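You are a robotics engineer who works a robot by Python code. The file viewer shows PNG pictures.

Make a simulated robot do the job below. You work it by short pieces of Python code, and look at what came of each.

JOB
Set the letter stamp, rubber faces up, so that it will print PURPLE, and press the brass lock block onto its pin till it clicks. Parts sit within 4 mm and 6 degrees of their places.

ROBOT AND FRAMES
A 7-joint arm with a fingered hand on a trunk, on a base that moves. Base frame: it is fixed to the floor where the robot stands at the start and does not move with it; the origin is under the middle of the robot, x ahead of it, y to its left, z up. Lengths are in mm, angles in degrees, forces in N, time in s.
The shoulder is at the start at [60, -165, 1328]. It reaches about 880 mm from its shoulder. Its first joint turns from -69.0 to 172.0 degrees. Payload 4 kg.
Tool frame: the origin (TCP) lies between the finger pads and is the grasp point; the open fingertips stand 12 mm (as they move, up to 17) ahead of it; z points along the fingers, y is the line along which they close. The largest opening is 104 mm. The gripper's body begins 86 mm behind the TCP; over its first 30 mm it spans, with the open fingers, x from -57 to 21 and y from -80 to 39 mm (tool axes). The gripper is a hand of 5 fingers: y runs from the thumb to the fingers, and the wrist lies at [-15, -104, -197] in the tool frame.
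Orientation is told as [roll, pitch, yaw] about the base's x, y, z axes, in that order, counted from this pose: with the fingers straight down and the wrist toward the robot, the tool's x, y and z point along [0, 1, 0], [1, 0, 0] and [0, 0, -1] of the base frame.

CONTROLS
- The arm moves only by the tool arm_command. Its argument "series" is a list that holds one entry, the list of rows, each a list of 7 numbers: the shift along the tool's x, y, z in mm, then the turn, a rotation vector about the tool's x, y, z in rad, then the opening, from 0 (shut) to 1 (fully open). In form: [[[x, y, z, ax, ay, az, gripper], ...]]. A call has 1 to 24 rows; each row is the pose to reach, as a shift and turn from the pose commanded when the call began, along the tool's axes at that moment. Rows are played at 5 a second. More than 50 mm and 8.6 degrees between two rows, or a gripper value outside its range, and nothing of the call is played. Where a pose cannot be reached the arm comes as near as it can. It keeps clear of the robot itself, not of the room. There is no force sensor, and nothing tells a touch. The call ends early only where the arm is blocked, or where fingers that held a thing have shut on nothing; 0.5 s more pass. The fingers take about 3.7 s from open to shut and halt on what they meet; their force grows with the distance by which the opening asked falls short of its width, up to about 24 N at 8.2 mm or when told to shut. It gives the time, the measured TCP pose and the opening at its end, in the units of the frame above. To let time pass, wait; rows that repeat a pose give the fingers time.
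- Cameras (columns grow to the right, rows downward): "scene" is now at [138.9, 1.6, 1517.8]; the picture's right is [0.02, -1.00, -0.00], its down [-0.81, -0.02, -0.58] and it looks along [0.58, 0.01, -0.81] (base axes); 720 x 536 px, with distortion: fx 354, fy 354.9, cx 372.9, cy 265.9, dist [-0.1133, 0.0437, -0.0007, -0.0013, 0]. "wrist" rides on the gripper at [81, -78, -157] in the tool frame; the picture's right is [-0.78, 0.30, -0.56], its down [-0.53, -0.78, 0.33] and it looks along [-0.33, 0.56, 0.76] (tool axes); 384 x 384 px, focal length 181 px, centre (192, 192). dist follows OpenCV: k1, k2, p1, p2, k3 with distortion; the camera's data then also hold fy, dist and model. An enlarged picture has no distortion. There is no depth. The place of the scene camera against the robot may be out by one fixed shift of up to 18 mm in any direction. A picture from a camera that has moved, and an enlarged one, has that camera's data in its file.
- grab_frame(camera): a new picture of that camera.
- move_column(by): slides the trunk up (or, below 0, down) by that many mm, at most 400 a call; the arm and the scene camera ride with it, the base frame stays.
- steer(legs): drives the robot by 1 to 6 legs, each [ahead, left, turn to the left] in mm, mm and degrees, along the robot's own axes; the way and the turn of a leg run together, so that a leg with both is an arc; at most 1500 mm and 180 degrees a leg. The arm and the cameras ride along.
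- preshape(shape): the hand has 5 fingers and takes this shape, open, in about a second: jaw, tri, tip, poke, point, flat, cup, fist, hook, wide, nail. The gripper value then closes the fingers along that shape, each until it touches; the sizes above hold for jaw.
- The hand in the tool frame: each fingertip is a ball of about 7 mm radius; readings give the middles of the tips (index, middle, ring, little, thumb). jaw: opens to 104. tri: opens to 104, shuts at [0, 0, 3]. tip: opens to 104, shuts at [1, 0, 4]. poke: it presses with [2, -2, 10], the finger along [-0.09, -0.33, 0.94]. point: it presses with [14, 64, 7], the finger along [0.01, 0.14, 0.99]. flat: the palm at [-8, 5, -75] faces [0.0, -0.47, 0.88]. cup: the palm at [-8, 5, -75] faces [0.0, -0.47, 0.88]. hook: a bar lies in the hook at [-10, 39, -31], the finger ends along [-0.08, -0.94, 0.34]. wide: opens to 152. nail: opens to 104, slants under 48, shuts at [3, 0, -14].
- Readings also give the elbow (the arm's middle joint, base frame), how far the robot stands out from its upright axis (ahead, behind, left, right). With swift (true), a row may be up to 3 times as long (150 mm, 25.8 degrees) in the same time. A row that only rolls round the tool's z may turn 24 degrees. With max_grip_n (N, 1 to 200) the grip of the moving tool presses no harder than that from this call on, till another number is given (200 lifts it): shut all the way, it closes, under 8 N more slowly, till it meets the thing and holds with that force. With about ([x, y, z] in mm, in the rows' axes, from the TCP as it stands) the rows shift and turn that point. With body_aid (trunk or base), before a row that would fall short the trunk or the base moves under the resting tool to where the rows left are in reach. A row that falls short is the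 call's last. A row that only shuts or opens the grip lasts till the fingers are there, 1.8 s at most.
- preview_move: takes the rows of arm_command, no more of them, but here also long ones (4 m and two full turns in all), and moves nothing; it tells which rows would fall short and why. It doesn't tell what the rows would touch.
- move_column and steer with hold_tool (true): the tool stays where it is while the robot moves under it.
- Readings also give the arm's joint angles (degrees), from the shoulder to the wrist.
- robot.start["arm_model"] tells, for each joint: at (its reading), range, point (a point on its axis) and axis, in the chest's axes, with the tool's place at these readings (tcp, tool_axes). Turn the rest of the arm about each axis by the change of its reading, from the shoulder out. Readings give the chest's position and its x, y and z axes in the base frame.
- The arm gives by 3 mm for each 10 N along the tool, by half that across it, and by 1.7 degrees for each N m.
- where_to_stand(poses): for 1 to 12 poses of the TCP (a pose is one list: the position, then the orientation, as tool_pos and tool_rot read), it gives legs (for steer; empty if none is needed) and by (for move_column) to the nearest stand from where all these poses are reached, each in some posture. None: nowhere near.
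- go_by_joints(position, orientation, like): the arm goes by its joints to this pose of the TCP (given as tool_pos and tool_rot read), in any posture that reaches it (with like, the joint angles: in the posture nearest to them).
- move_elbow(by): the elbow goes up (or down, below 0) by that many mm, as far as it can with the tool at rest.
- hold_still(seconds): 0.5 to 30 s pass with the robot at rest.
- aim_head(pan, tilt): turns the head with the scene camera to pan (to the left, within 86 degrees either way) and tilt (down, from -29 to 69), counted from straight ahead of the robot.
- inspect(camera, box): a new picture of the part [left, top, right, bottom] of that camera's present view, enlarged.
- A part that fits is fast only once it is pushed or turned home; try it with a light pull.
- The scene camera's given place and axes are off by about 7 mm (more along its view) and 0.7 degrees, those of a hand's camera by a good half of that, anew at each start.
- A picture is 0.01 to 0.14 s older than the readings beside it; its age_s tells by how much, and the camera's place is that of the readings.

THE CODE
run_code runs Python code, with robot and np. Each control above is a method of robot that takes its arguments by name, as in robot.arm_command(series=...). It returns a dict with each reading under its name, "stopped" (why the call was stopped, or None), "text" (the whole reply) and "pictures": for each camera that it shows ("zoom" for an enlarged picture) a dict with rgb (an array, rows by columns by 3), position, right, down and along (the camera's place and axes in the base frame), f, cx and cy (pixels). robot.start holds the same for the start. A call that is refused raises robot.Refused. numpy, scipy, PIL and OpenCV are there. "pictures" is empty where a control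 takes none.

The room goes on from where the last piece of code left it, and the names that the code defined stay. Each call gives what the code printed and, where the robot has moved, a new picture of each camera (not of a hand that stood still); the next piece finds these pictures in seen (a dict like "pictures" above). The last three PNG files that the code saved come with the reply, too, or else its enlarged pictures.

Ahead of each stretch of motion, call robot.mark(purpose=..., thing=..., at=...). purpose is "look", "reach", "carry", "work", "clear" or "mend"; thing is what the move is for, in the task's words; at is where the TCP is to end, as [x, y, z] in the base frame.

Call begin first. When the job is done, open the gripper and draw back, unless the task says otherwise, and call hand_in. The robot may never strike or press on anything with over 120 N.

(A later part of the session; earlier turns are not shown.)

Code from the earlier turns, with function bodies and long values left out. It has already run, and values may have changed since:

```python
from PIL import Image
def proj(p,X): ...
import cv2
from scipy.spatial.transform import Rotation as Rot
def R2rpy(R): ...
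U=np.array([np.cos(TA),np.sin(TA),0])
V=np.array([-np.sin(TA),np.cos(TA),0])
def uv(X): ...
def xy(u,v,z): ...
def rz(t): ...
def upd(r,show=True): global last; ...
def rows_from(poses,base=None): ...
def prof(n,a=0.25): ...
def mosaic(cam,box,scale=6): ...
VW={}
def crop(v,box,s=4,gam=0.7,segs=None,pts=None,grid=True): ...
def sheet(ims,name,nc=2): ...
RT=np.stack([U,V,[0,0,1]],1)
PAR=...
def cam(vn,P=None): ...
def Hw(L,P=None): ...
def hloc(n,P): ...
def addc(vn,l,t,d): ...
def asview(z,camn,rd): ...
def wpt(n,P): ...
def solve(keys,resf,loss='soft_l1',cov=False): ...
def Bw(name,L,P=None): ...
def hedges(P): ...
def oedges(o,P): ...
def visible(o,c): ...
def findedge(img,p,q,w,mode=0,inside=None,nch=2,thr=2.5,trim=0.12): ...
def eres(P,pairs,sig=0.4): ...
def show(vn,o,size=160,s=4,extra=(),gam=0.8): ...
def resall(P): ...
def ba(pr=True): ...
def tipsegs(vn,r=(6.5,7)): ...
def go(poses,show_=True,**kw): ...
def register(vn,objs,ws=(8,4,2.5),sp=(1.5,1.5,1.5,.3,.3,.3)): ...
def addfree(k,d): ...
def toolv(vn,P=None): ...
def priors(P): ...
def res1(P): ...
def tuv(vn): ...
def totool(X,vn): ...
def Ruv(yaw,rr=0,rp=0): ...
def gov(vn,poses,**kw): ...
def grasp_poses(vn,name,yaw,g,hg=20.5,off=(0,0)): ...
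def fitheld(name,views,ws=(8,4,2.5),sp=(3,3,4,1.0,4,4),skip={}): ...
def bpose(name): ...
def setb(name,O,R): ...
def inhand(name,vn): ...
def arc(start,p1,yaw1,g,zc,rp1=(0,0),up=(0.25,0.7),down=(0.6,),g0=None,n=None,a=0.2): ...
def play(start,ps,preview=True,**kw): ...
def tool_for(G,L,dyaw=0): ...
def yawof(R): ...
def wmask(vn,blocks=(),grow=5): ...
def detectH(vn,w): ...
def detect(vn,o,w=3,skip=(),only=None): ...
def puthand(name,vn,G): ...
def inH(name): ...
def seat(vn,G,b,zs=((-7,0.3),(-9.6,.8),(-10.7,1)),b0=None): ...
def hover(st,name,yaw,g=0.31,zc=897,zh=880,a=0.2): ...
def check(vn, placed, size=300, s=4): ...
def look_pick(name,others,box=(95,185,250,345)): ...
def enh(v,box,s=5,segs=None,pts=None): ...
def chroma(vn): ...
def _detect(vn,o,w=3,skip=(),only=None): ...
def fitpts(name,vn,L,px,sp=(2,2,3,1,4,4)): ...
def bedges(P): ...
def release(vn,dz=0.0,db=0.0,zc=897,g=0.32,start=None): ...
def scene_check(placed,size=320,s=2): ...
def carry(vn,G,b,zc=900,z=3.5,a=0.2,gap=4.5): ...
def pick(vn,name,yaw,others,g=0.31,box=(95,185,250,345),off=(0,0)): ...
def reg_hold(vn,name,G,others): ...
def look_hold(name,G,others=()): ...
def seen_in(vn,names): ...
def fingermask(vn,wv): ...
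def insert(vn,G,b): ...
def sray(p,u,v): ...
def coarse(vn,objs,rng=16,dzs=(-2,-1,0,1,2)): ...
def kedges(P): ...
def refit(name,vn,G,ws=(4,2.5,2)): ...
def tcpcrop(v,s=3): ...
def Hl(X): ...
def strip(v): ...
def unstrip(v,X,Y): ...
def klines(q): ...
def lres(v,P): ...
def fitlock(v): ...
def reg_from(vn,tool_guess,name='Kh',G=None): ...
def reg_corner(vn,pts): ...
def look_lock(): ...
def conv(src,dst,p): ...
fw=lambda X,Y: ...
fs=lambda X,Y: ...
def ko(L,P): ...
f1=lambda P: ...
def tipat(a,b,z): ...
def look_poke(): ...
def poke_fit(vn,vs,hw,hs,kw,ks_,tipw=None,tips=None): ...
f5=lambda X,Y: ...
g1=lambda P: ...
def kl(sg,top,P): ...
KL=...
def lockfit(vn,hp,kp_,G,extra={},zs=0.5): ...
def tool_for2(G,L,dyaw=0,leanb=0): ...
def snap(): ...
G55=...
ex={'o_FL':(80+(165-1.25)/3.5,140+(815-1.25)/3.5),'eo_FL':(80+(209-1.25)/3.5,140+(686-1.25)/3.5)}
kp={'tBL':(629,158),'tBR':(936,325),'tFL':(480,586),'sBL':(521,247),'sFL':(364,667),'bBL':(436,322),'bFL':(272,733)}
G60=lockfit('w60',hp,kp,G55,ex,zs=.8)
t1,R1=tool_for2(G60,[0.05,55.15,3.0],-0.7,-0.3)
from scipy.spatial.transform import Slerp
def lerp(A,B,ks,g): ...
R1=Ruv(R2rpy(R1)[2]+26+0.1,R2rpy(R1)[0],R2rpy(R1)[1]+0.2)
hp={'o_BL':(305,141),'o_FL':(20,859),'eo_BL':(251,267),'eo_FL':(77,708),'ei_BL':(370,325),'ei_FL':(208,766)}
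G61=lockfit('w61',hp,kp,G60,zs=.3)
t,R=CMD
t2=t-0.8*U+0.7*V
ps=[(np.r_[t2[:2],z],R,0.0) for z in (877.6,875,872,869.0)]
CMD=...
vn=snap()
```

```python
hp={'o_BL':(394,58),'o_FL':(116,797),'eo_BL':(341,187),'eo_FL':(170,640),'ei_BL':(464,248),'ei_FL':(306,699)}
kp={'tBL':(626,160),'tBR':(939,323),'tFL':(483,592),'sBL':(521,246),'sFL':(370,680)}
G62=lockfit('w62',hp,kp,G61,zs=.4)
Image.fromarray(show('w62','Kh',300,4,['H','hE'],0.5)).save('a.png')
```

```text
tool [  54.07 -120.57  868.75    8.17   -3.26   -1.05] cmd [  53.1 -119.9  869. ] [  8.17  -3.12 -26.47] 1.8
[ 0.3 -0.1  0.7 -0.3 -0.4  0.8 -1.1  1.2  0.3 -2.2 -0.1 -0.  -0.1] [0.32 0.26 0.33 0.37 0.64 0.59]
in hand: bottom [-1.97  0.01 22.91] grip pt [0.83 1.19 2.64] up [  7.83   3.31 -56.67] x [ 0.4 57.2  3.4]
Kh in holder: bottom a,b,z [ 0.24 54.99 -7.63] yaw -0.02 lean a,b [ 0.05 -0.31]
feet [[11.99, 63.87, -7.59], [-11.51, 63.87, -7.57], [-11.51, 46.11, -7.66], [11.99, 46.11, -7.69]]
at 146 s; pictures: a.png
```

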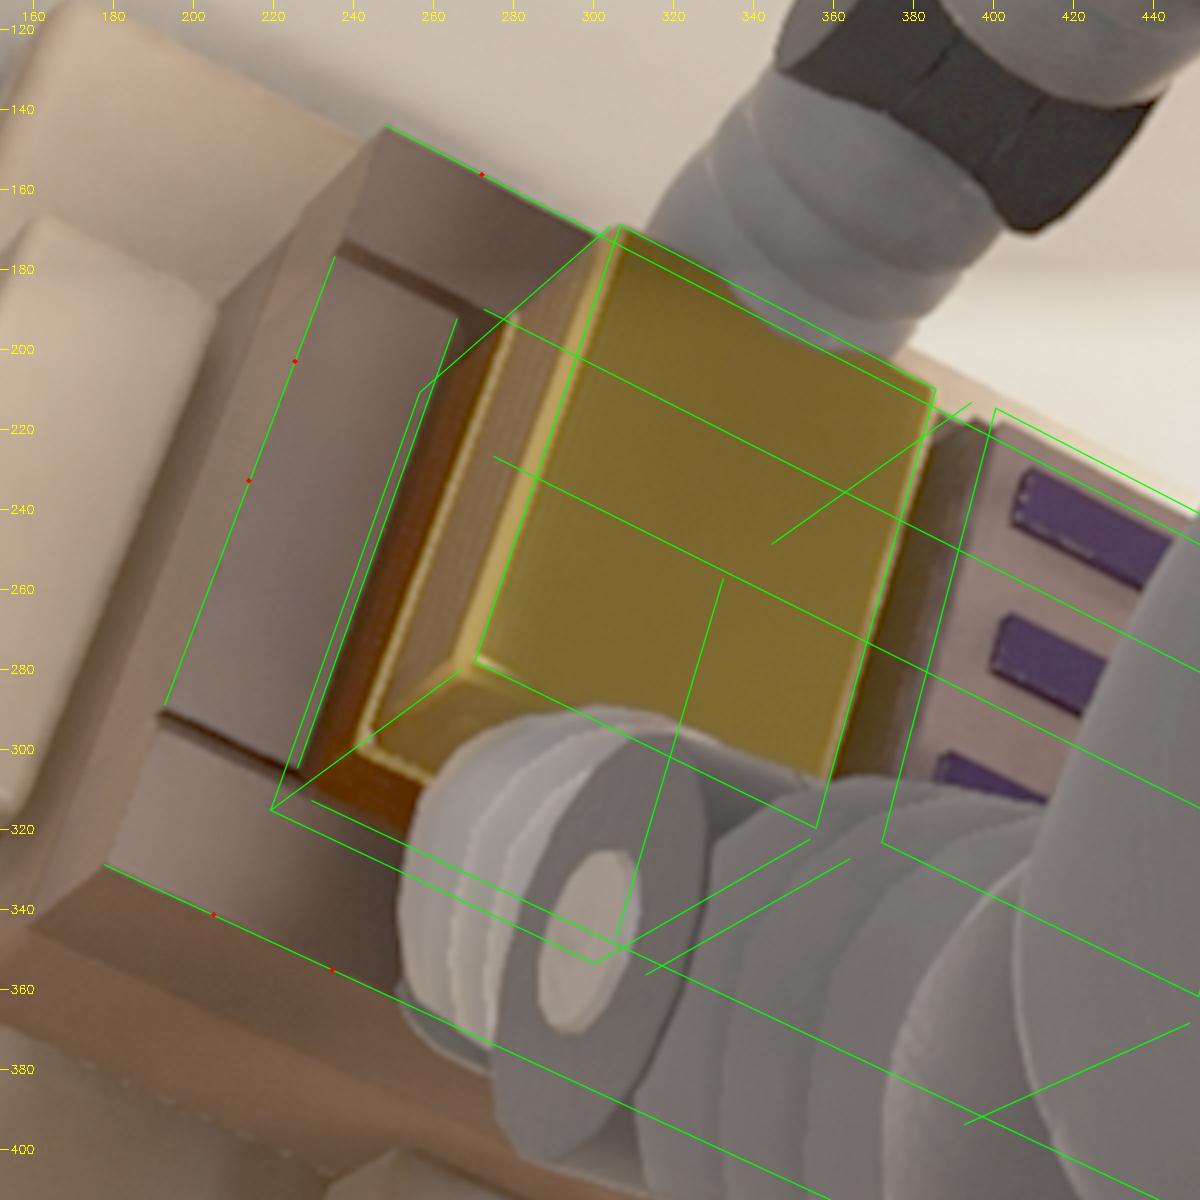

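```python
t,R=CMD;t2=t+1.0*U-0.1*V
ps=[(np.r_[t[:2],866.8],R,0.0),(np.r_[t[:2],865.0],R,0.0)]
robot.mark(purpose='carry',thing='brass lock block',at=[float(t[0]),float(t[1]),865.3])
if play(CMD,ps):
    CMD=ps[-1][:2];v1=snap()
    ps=[(CMD[0],R,0.29),(np.r_[t[:2],869],R,0.29),(np.r_[t2[:2],877],R,0.29),(np.r_[t2[:2],882],R,0.29),(np.r_[t2[:2],882],R,0.0)]
    robot.mark(purpose='reach',thing='top of the brass lock block',at=[float(t2[0]),float(t2[1]),882.0])
    if play(CMD,ps): CMD=ps[-1][:2]
    vn=snap();print(v1,vn)
    Image.fromarray(enh(VW[v1],[150,130,410,390],4)).save('a.png')
```

```text
stopped None t 146.7 pos [607.8, 223.7, 867.3] uv [  53.78 -119.85  867.3 ] rot [8.2, -3.1, -26.9] w 15.9
  q [-11.3, 13.7, -36.9, 114.1, -35.9, -87.0, 88.4] elbow uv [ -86. -478. 1034.] chest [232.2, 173.5, 1364.1] tips [[-0.2, 15.8, 4.4], [-8.2, -3.0, -58.9], [-24.9, -5.0, -64.8], [-36.6, -5.2, -70.0], [0.7, -16.6, 2.5]]
   ["joints allow a turn about the tool's z of: [60.0, -130.0]"]
cmd [  53.1 -119.9  865. ] [0.001, -0.0014, 1.0]
stopped None t 150.4 pos [608.7, 222.3, 881.4] uv [  55.21 -120.72  881.4 ] rot [8.1, -3.1, -26.9] w 0.0
  q [-11.2, 13.5, -36.5, 116.8, -35.7, -89.2, 86.3] elbow uv [ -83. -478. 1035.] chest [232.4, 173.6, 1364.0] tips [[4.1, 5.3, 4.0], [-7.7, -2.5, -50.5], [-25.5, -7.3, -59.2], [-35.4, -7.9, -65.1], [0.1, -3.9, 2.7]]
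   ["joints allow a turn about the tool's z of: [60.0, -130.0]"]
cmd [  54.1 -120.   882. ] [0.0012, -0.0013, 1.0]
w63 w64
at 150 s; pictures: scene, wrist, b.png, a.png
```

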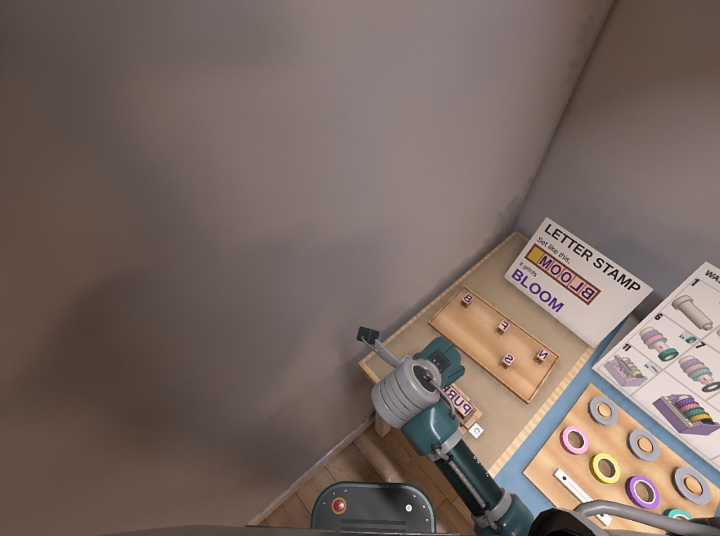

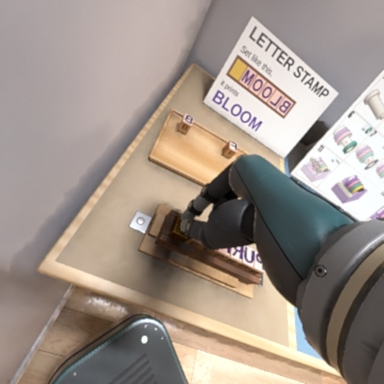

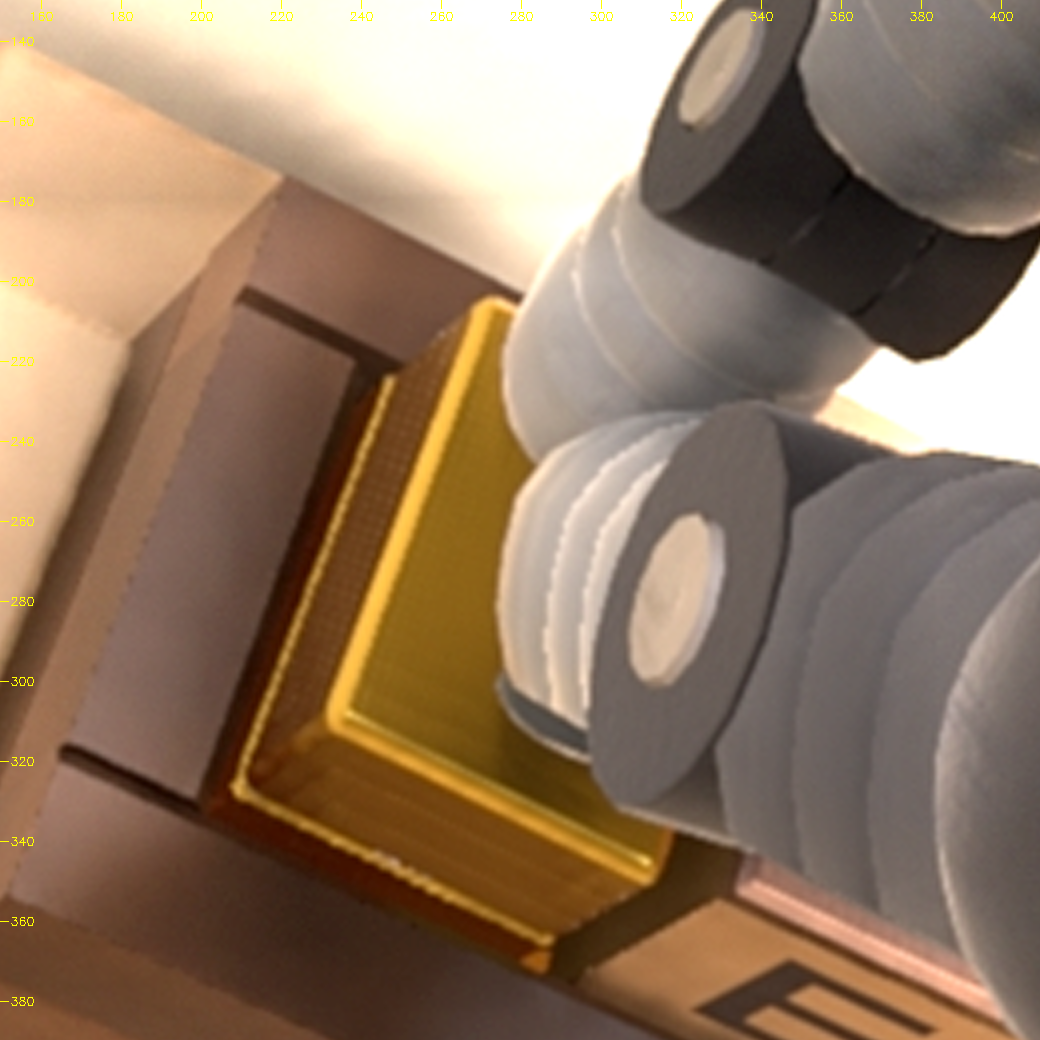

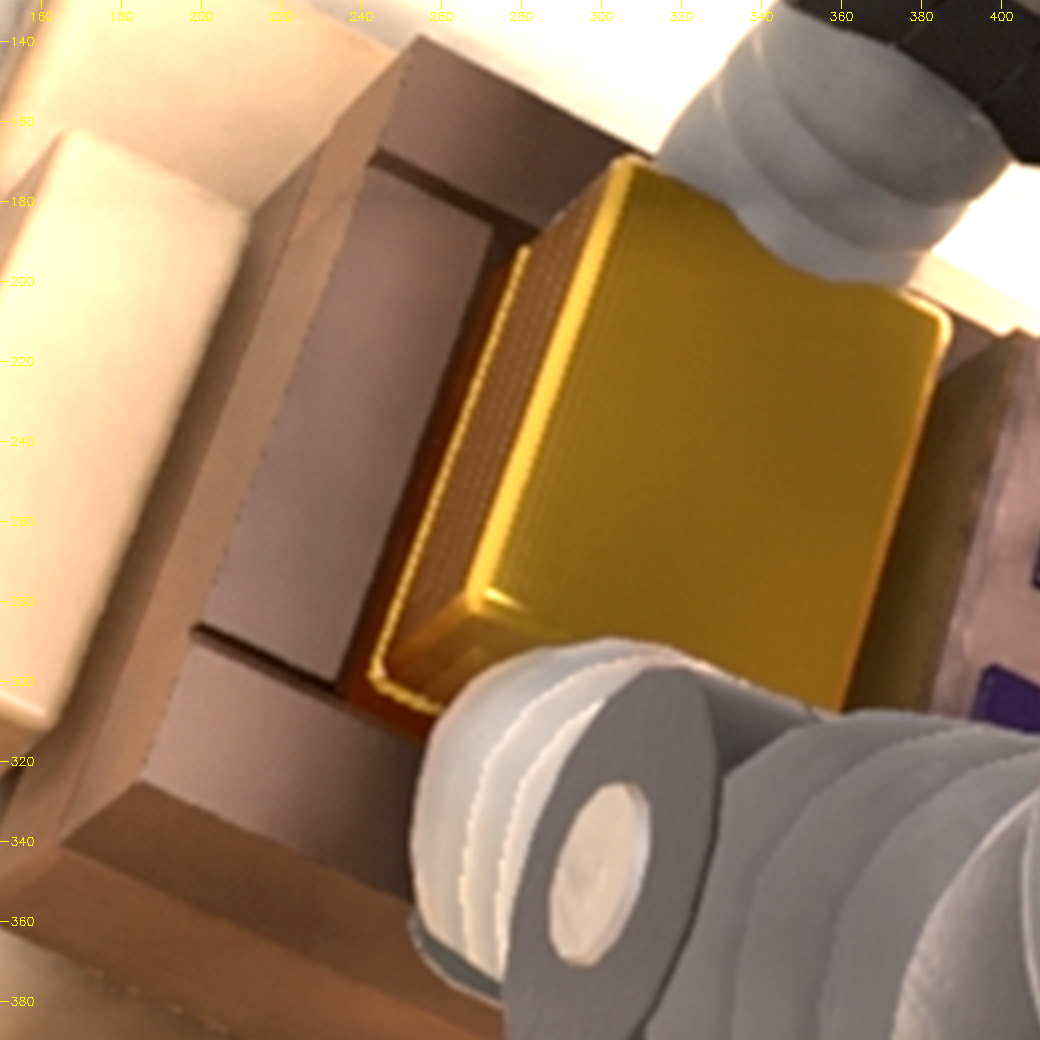

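```python
KL['tFR']=(-11.5,-8.62,22.7);KL['sFR']=(-11.6,-8.77,10.83)
def standfit(vn,hp,kp_,sab=.25):
    f=lambda X,Y:np.array([150+(X-1.5)/4,130+(Y-1.5)/4]);hp={k:f(*p) for k,p in hp.items()}
    PAR['v_'+vn]=np.zeros(6)
    g1=lambda P:np.concatenate([(proj(cam(vn,P),Hw(hloc(n,P),P))-p)/.6 for n,p in hp.items()]+[P['v_'+vn]/[1.2,1.2,.7,.15,.15,.15]])
    solve(['v_'+vn],g1);setb('Kh',Hw([0,54.92,-10]),RT@rz(np.radians(PAR['H'][2])));b0=PAR['b_Kh'].copy()
    print(vn,'tool',tuv(vn))
    s,sd=solve(['b_Kh'],lambda P:np.concatenate([(proj(cam(vn,P),Bw('Kh',KL[k],P))-f(*p))/.7 for k,p in kp_.items()]+[(P['b_Kh']-b0)/[sab,sab,2,10,.7,.7]]));print(s.fun.round(1),sd['b_Kh'])
    inH('Kh');t,R=toolv(vn);print('tips',[Hl(t+R@p).round(2).tolist() for p in VW[vn]['tips'][[0,4]]])
standfit('w62',hp,kp)
standfit('w63',{'o_BL':(419,35),'o_FL':(142,780),'eo_BL':(366,164),'eo_FL':(196,620),'ei_BL':(491,226),'ei_FL':(334,680)},{'tBL':(628,158),'tBR':(946,316),'tFL':(486,594),'sBL':(524,247),'sFL':(376,679)})
standfit('w64',{'o_BL':(283,174),'o_FL':(9,898),'eo_BL':(234,302),'eo_FL':(64,743),'ei_BL':(349,358),'ei_FL':(195,798)},{'tBL':(490,301),'tFL':(339,714),'tFR':(652,866),'sBL':(390,378),'sFL':(238,790),'sFR':(549,943)})
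```

```text
w62 tool [  54.12 -120.57  868.68    8.18   -3.25   -1.06]
[ 0.2 -0.1  1.  -0.3 -0.5  0.8 -0.9  1.5  0.4 -1.8  0.2  0.3 -0.   0.3  0.1  0.3] [0.23 0.17 0.3  0.41 0.42 0.41]
Kh in holder: bottom a,b,z [ 0.06 55.   -7.37] yaw -0.07 lean a,b [ 0.18 -0.06]
tips [[14.98, 53.88, 11.74], [-17.32, 54.83, 11.08]]
w63 tool [  53.82 -120.32  866.24    8.2    -3.15   -1.11]
[ 0.1 -0.1  0.   0.3 -0.1  0.5 -0.6  0.4  0.6 -1.2 -0.1  0.2  0.2  0.  -0.6 -0.2] [0.22 0.16 0.28 0.39 0.41 0.37]
Kh in holder: bottom a,b,z [-0.04 54.97 -9.62] yaw 0.34 lean a,b [-0.11  0.41]
tips [[14.68, 54.11, 9.27], [-17.77, 55.27, 9.49]]
w64 tool [  55.23 -120.68  881.99    8.2    -3.1    -1.26]
[-0.5 -0.3 -1.   0.1  1.7  2.9  0.1  0.9 -0.5 -1.5  0.5 -1.1  0.2 -0.2 -0.6 -0.   0.7  0.9] [0.21 0.16 0.31 0.47 0.44 0.42]
Kh in holder: bottom a,b,z [  0.04  54.87 -10.05] yaw -1.24 lean a,b [ 0.6  -0.49]
tips [[5.63, 58.12, 25.45], [-3.67, 54.16, 25.67]]
at 150 s; pictures: none, as the robot has not moved
```

```python
t,R=CMD;t2=t-0.8*U
ps=[(np.r_[t2[:2],z],R,0.0) for z in (879,876.5,874,871.5,869.5,868.5,868.5)]
robot.mark(purpose='work',thing='brass lock block',at=[float(t2[0]),float(t2[1]),875.5])
r=upd(robot.arm_command(series=[rows_from(ps,CMD)]));print(r['text'].split('\n')[0]);CMD=ps[-1][:2]
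vn=snap();print(vn)
```

```text
stopped None t 152.3 pos [609.0, 228.1, 876.0] uv [  52.93 -115.37  876.  ] rot [8.8, -3.1, -26.8] w 0.0
  q [-11.3, 13.3, -36.5, 115.6, -35.8, -87.5, 87.3] elbow uv [ -88. -478. 1035.] chest [231.6, 175.5, 1364.1] tips [[1.7, 2.5, 3.2], [-7.6, -1.7, -59.3], [-25.2, -3.6, -66.4], [-37.6, -5.2, -71.8], [-5.0, -2.4, 1.0]]
t: 152.3
cmd [  53.3 -120.   868.5] [-0.0003, -0.0002, 1.0]
w65
at 152 s; pictures: scene, wrist, b.png
```

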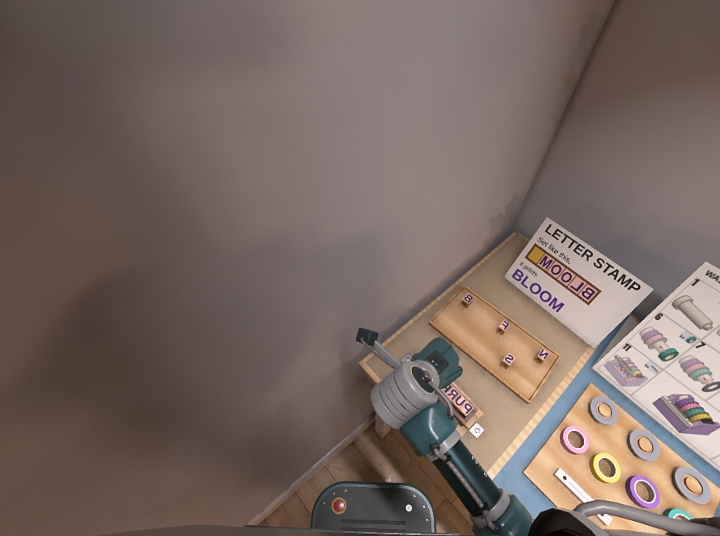

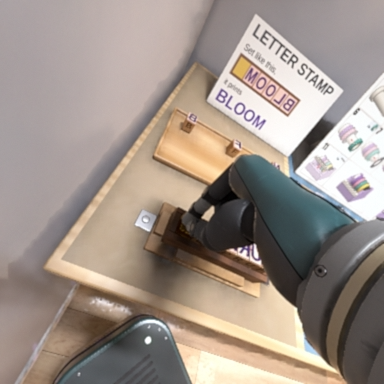

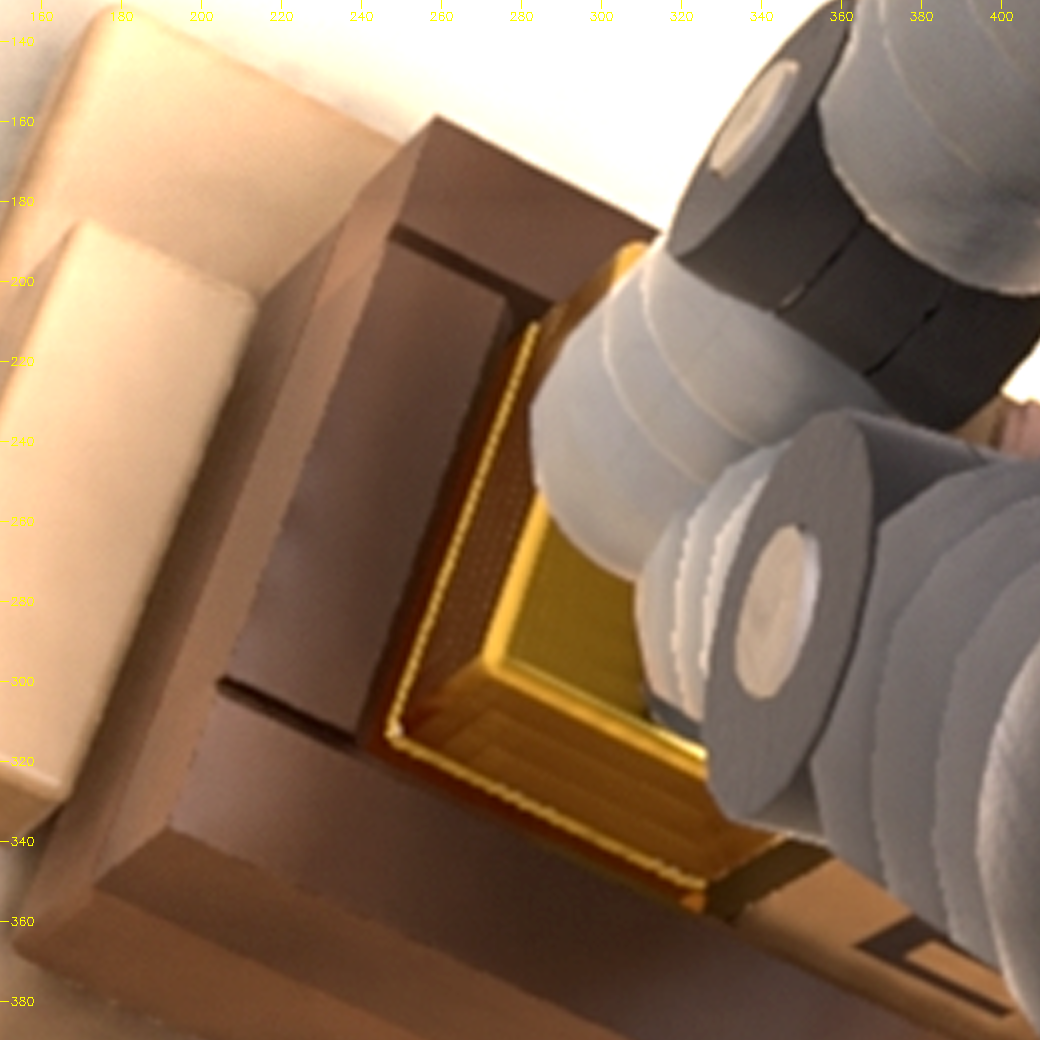

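```python
def standfit(vn,hp,kp_,sab=.25):
    f=lambda X,Y:np.array([150+(X-1.5)/4,130+(Y-1.5)/4]);hp={k:f(*p) for k,p in hp.items()}
    PAR['v_'+vn]=np.zeros(6)
    g1=lambda P:np.concatenate([(proj(cam(vn,P),Hw(hloc(n,P),P))-p)/.6 for n,p in hp.items()]+[P['v_'+vn]/[1.5,1.5,.9,.15,.15,.15]])
    solve(['v_'+vn],g1);setb('Kh',Hw([0,54.92,-10]),RT@rz(np.radians(PAR['H'][2])));b0=PAR['b_Kh'].copy()
    print(vn,'tool',tuv(vn))
    s,sd=solve(['b_Kh'],lambda P:np.concatenate([(proj(cam(vn,P),Bw('Kh',KL[k],P))-f(*p))/.7 for k,p in kp_.items()]+[(P['b_Kh']-b0)/[sab,sab,2,10,.7,.7]]));print(s.fun.round(1),sd['b_Kh'])
    inH('Kh');t,R=toolv(vn);print('tips',[Hl(t+R@p).round(2).tolist() for p in VW[vn]['tips'][[0,4]]])
standfit('w65',{'o_BL':(437,113),'o_FL':(169,826),'eo_BL':(388,238),'eo_FL':(222,674),'ei_BL':(504,297),'ei_FL':(352,733)},{'tBL':(636,245),'tFL':(496,659),'sBL':(535,323),'sFL':(394,737),'sFR':(705,886)})
# rectified front faces
def rect(vn,o,ex,ey,w,h,s=20,gam=.55):
    X,Y=np.meshgrid(np.arange(w*s)/s,np.arange(h*s)/s);P_=np.array(o)+X[...,None]*np.array(ex)+Y[...,None]*np.array(ey)
    p=proj(cam(vn),Hw(P_.reshape(-1,3))).reshape(h*s,w*s,2).astype(np.float32)
    im=cv2.remap(VW[vn]['rgb'],p[...,0],p[...,1],cv2.INTER_CUBIC).astype(float);im=np.clip(im/np.percentile(im,98),0,1)**gam
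    im=(255*im).astype(np.uint8)
    for y in range(0,h,2): cv2.line(im,(0,y*s),(12,y*s),(0,255,0),1);cv2.line(im,(w*s//2,y*s),(w*s//2+8,y*s),(0,255,0),1)
    return im
sheet([rect(v,[-11.75,74,20],[0,-1,0],[0,0,-1],40,28,16) for v in ['w64','w65']]+[rect(v,[20,63.8,20],[-1,0,0],[0,0,-1],40,28,16) for v in ['w64','w65']],'a.png',2)
```

```text
w65 tool [  51.4  -116.13  876.06    8.96   -3.07   -0.76]
[ 0.1 -0.3 -0.2  0.7 -0.1  1.1 -0.7 -1.3  0.8 -0.4 -0.3 -0.3 -0.1 -0.1  0.7 -0.1] [0.21 0.17 0.32 0.46 0.42 0.41]
Kh in holder: bottom a,b,z [ -0.07  54.85 -10.6 ] yaw -0.11 lean a,b [-0.09 -0.52]
tips [[-1.1, 60.28, 19.84], [-6.13, 53.38, 20.7]]
at 152 s; pictures: a.png
```

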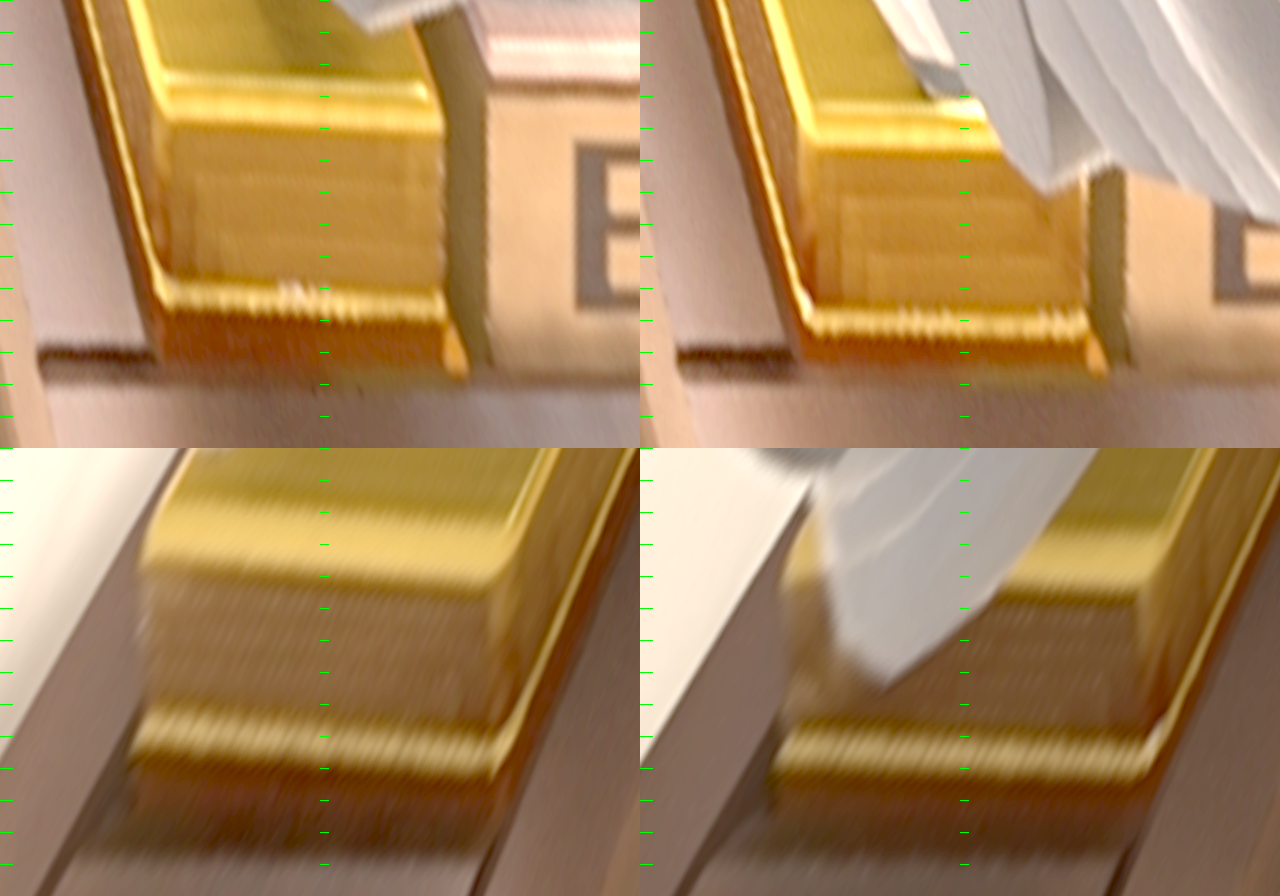

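```python
t,R=CMD;t2=t-2.0*V+1.0*U;t3=xy(53.4,-120.0,882)
ps=[(np.r_[(0.5*(t+t2))[:2],866.8],R,0.0),(np.r_[t2[:2],865.3],R,0.0)]
robot.mark(purpose='work',thing='brass lock block',at=[float(t[0]),float(t[1]),875.5])
r=upd(robot.arm_command(series=[rows_from(ps,CMD)]));CMD=ps[-1][:2];v1=snap()
if not r['stopped']:
    ps=[(np.r_[t[:2],870],R,0.0),(np.r_[t3[:2],876.5],R,0.0),(np.r_[t3[:2],880.5],R,0.0),(np.r_[t3[:2],880.5],R,0.31)]
    robot.mark(purpose='reach',thing='brass lock block, for a light pull',at=[float(t3[0]),float(t3[1]),865.8])
    r=upd(robot.arm_command(series=[rows_from(ps,CMD)]));CMD=ps[-1][:2]
    vn=snap();print(v1,vn)
    Image.fromarray(enh(VW[v1],[150,130,410,390],4)).save('a.png')
```

```text
stopped None t 153.2 pos [606.6, 224.8, 872.8] uv [  52.22 -119.39  872.8 ] rot [8.5, -3.3, -26.7] w 0.0
  q [-11.3, 14.1, -37.0, 115.3, -35.6, -87.3, 88.2] elbow uv [ -82. -480. 1034.] chest [231.4, 174.1, 1365.4] tips [[3.6, -10.2, -2.3], [-8.1, -2.9, -57.6], [-25.1, -4.7, -64.8], [-37.3, -6.4, -70.1], [-4.9, 6.6, -2.7]]
cmd [  54.3 -122.   865.3] [-0.0007, -0.0003, 1.0]
stopped None t 155.1 pos [607.7, 222.9, 879.8] uv [  54.04 -120.62  879.8 ] rot [8.1, -3.1, -27.0] w 31.4
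  q [-11.1, 13.7, -36.8, 116.6, -35.6, -89.1, 86.7] elbow uv [ -84. -478. 1036.] chest [233.0, 173.1, 1363.8] tips [[0.7, 23.7, 3.6], [-8.2, -3.9, -46.7], [-24.8, -7.2, -56.4], [-36.3, -7.8, -62.6], [-1.2, -24.0, 3.4]]
cmd [  53.4 -120.   880.5] [0.0012, -0.0013, 1.0]
w66 w67
at 155 s; pictures: scene, wrist, b.png, a.png
```

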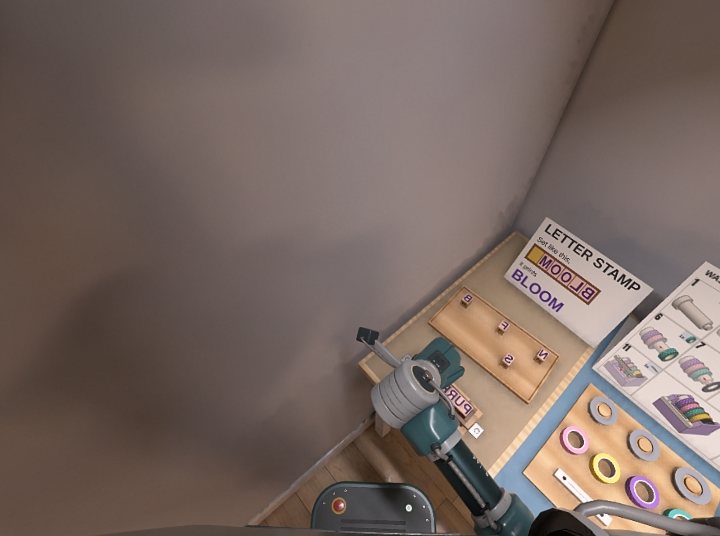

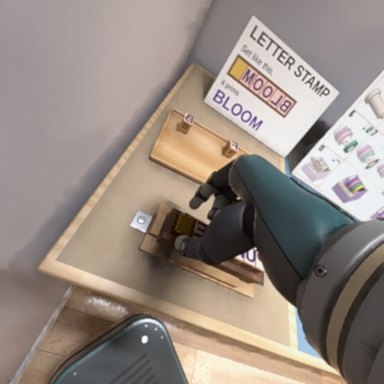

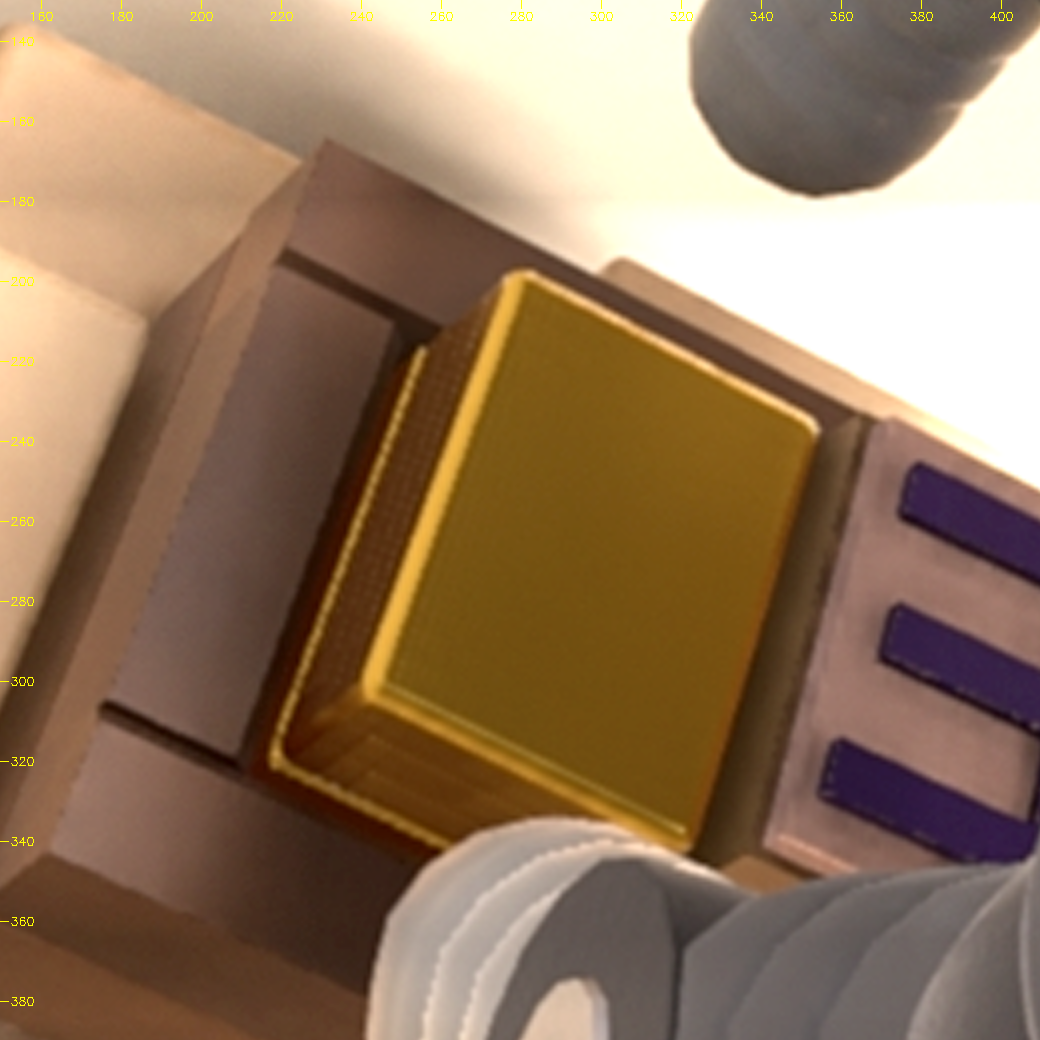

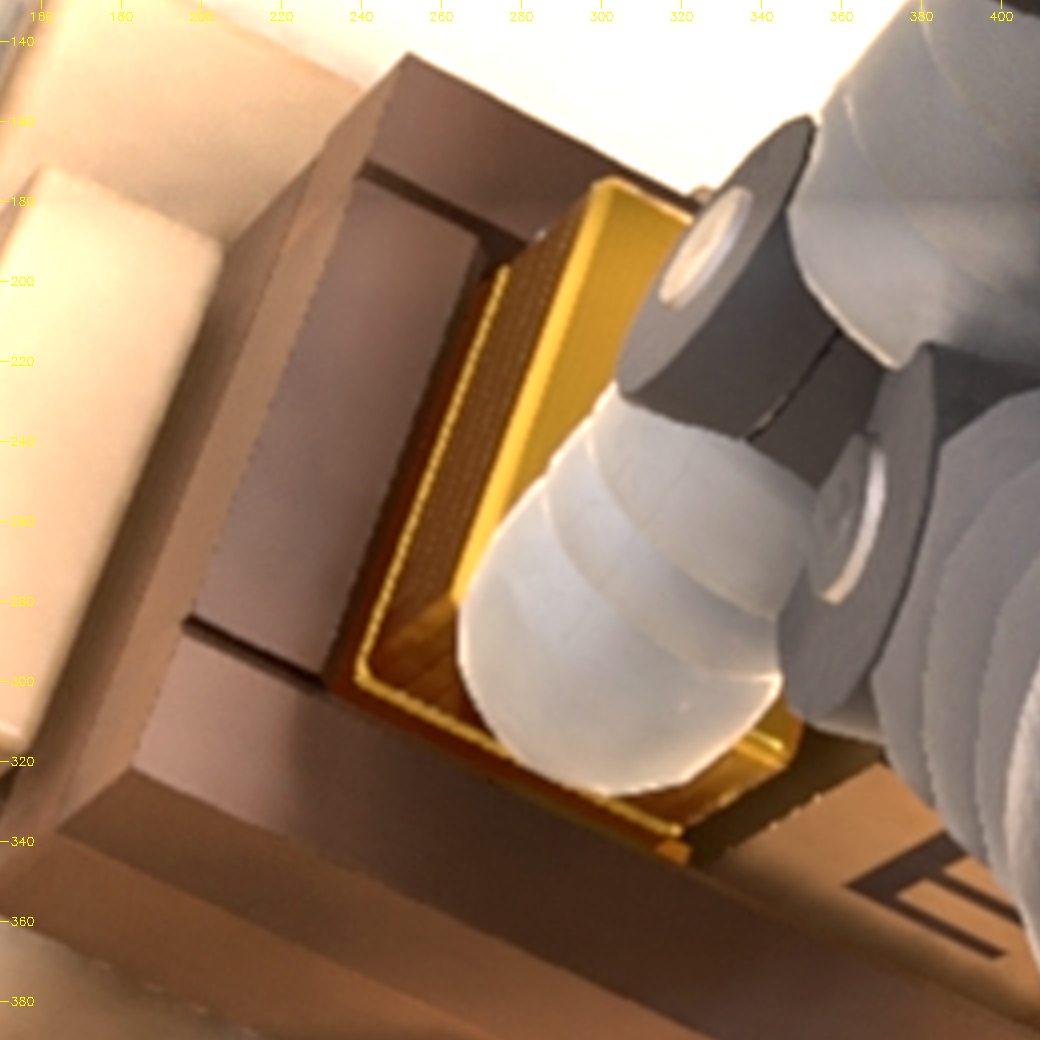

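```python
standfit('w66',{'o_BL':(408,52),'o_FL':(134,767),'eo_BL':(357,177),'eo_FL':(187,615),'ei_BL':(476,238),'ei_FL':(320,673)},{'tBL':(609,179),'tFR':(780,750),'sBL':(505,266),'sFL':(361,678),'sFR':(680,831)})
standfit('w67',{'o_BL':(326,138),'o_FL':(51,852),'eo_BL':(275,264),'eo_FL':(105,699),'ei_BL':(392,322),'ei_FL':(236,757)},{'tBL':(521,272),'tBR':(814,428),'tFL':(376,684),'tFR':(686,836),'sBL':(422,348),'sFL':(275,763)})
vs=['w64','w65','w66','w67']
sheet([rect(v,[-11.75,74,20],[0,-1,0],[0,0,-1],34,28,10) for v in vs]+[rect(v,[17,63.8,20],[-1,0,0],[0,0,-1],34,28,10) for v in vs],'a.png',4)
```

```text
w66 tool [  51.14 -119.5   872.11    8.75   -3.38   -0.78]
[-0.9 -0.3  3.3  2.1  0.1  0.3 -1.1 -1.5 -0.2 -0.4  0.1 -0.8 -0.2 -0.1 -0.2  0.3] [0.21 0.17 0.41 0.44 0.52 0.53]
Kh in holder: bottom a,b,z [  0.02  54.73 -10.93] yaw -0.47 lean a,b [0.2  0.13]
tips [[-14.34, 58.09, 20.86], [2.39, 49.44, 20.96]]
w67 tool [  53.36 -119.92  879.89    8.27   -3.19   -0.97]
[-0.4 -0.2  1.1 -0.8 -0.9  0.1  2.4  1.9 -0.6  1.5 -0.9 -2.4  0.6 -0.6 -0.2 -0.1  0.8  0.5] [0.25 0.19 0.32 0.48 0.48 0.42]
Kh in holder: bottom a,b,z [  0.14  54.78 -11.4 ] yaw -0.45 lean a,b [ 0.38 -0.58]
tips [[22.07, 55.22, 24.29], [-25.57, 53.99, 21.56]]
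at 155 s; pictures: a.png
```

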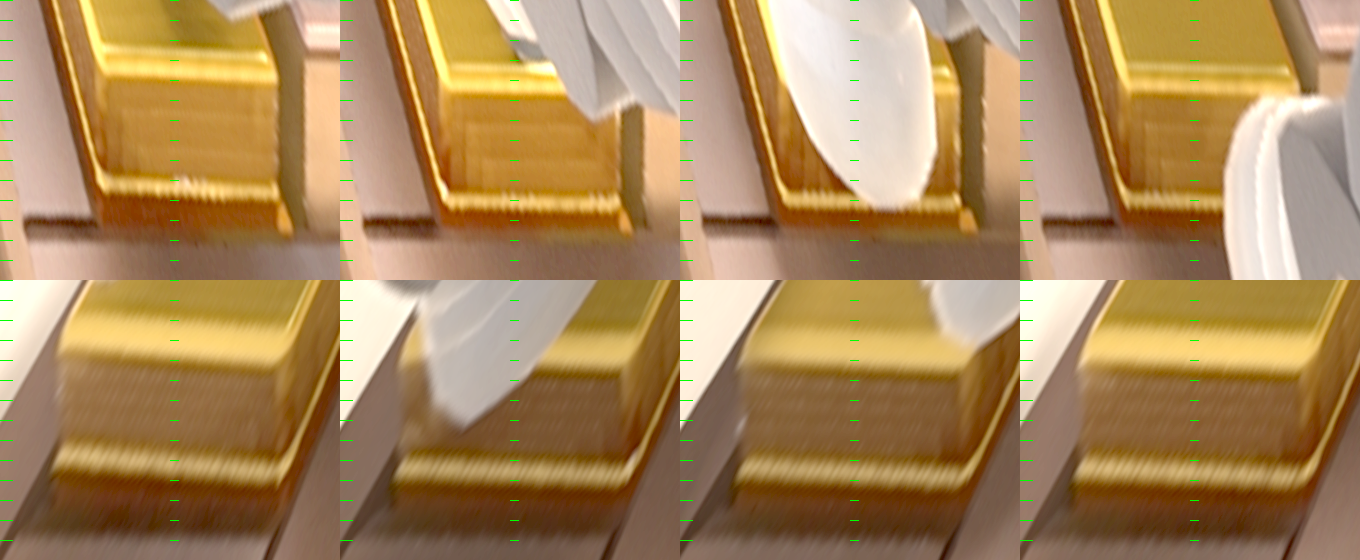

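```python
t,R=CMD;t3=xy(54.4,-120.0,866.5)
ps=[(np.r_[t3[:2],z],R,0.31) for z in (877,870.5,866.5)]+[(t3,R,0.0)]
robot.mark(purpose='reach',thing='brass lock block, for a light pull',at=[float(x) for x in t3])
r=upd(robot.arm_command(series=[rows_from(ps,CMD)],max_grip_n=3));CMD=ps[-1][:2];vn=snap();print(vn)
```

```text
stopped None t 157.2 pos [610.3, 223.3, 865.4] uv [  56.21 -119.12  865.4 ] rot [8.1, -3.1, -27.0] w 21.0
  q [-11.3, 13.7, -36.6, 114.1, -35.7, -86.9, 88.1] elbow uv [ -84. -479. 1037.] chest [233.1, 173.2, 1363.8] tips [[0.7, 16.9, 3.8], [-8.4, -3.5, -49.9], [-24.7, -6.7, -59.2], [-35.9, -7.6, -65.5], [0.3, -18.3, 3.1]]
cmd [  54.4 -120.   866.5] [0.0012, -0.0012, 1.0]
w68
at 157 s; pictures: scene, wrist, b.png
```

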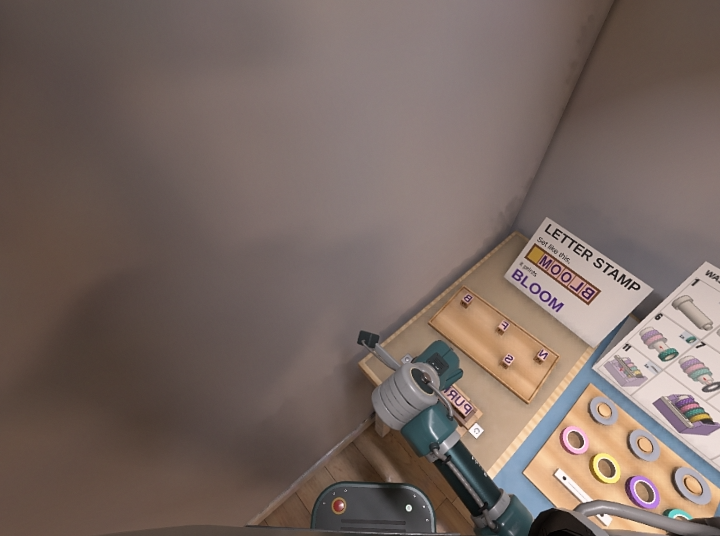

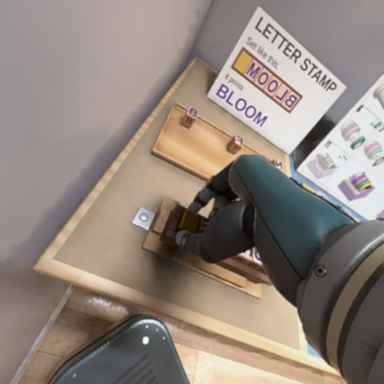

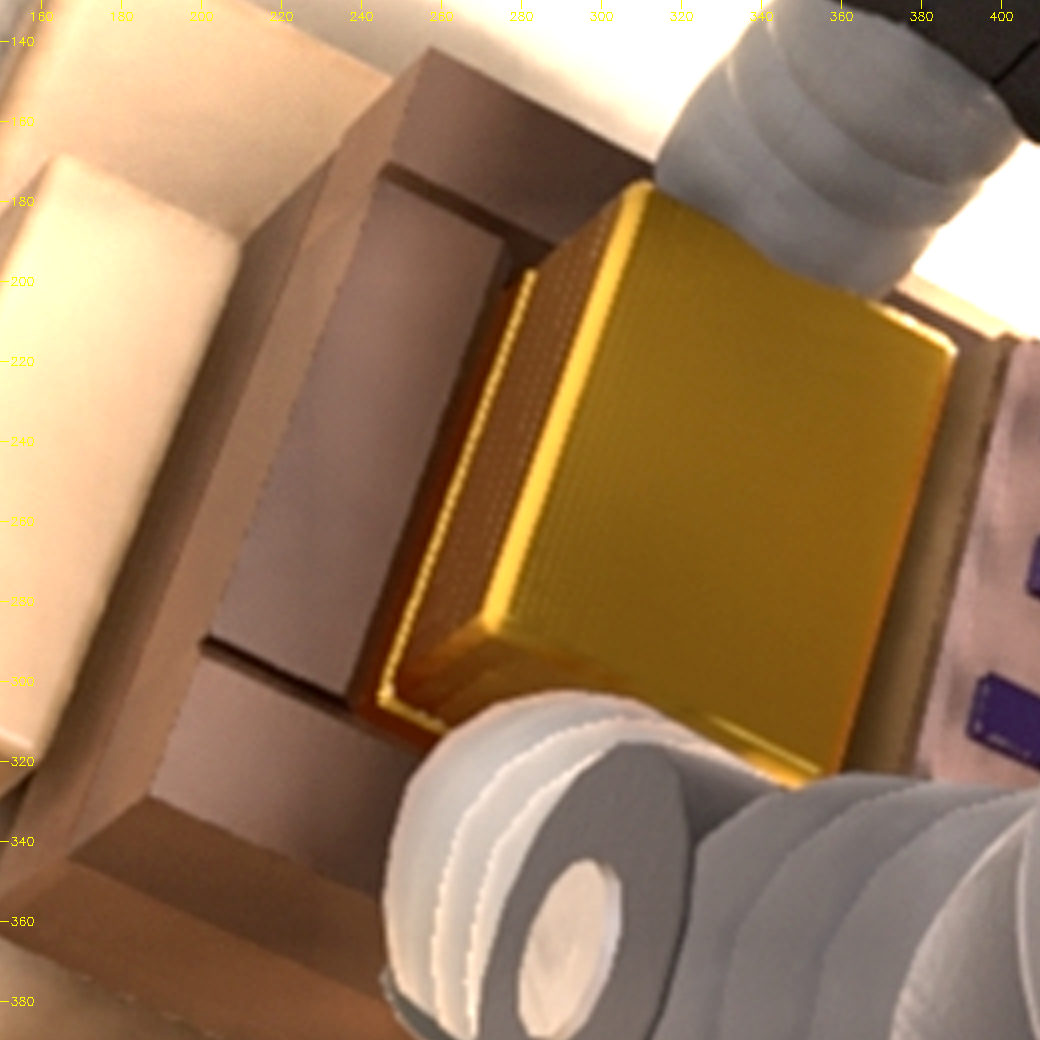

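```python
t,R=CMD
ps=[(np.r_[t[:2],z],R,0.0) for z in (867.5,868.6,869.6)]
robot.mark(purpose='work',thing='brass lock block (light pull)',at=[float(x) for x in ps[-1][0]])
r=upd(robot.arm_command(series=[rows_from(ps,CMD)]));CMD=ps[-1][:2];vn=snap();print(vn)
A=enh(VW['w68'],[100,110,440,420],3);B=enh(VW[vn],[100,110,440,420],3)
Image.fromarray(np.dstack([A.mean(2),B.mean(2),B.mean(2)]).astype(np.uint8)).save('a.png')
```

```text
stopped None t 158.3 pos [609.8, 221.7, 868.2] uv [  56.46 -120.77  868.2 ] rot [8.1, -3.1, -27.0] w 21.0
  q [-11.3, 13.7, -36.4, 114.7, -35.6, -87.2, 87.7] elbow uv [ -82. -477. 1034.] chest [233.1, 173.2, 1363.8] tips [[0.7, 16.9, 3.8], [-8.9, -4.1, -52.7], [-24.7, -7.2, -59.9], [-36.8, -7.0, -67.0], [0.3, -18.3, 3.1]]
cmd [  54.4 -120.   869.6] [0.0012, -0.0012, 1.0]
w69
at 158 s; pictures: scene, wrist, b.png, a.png
```

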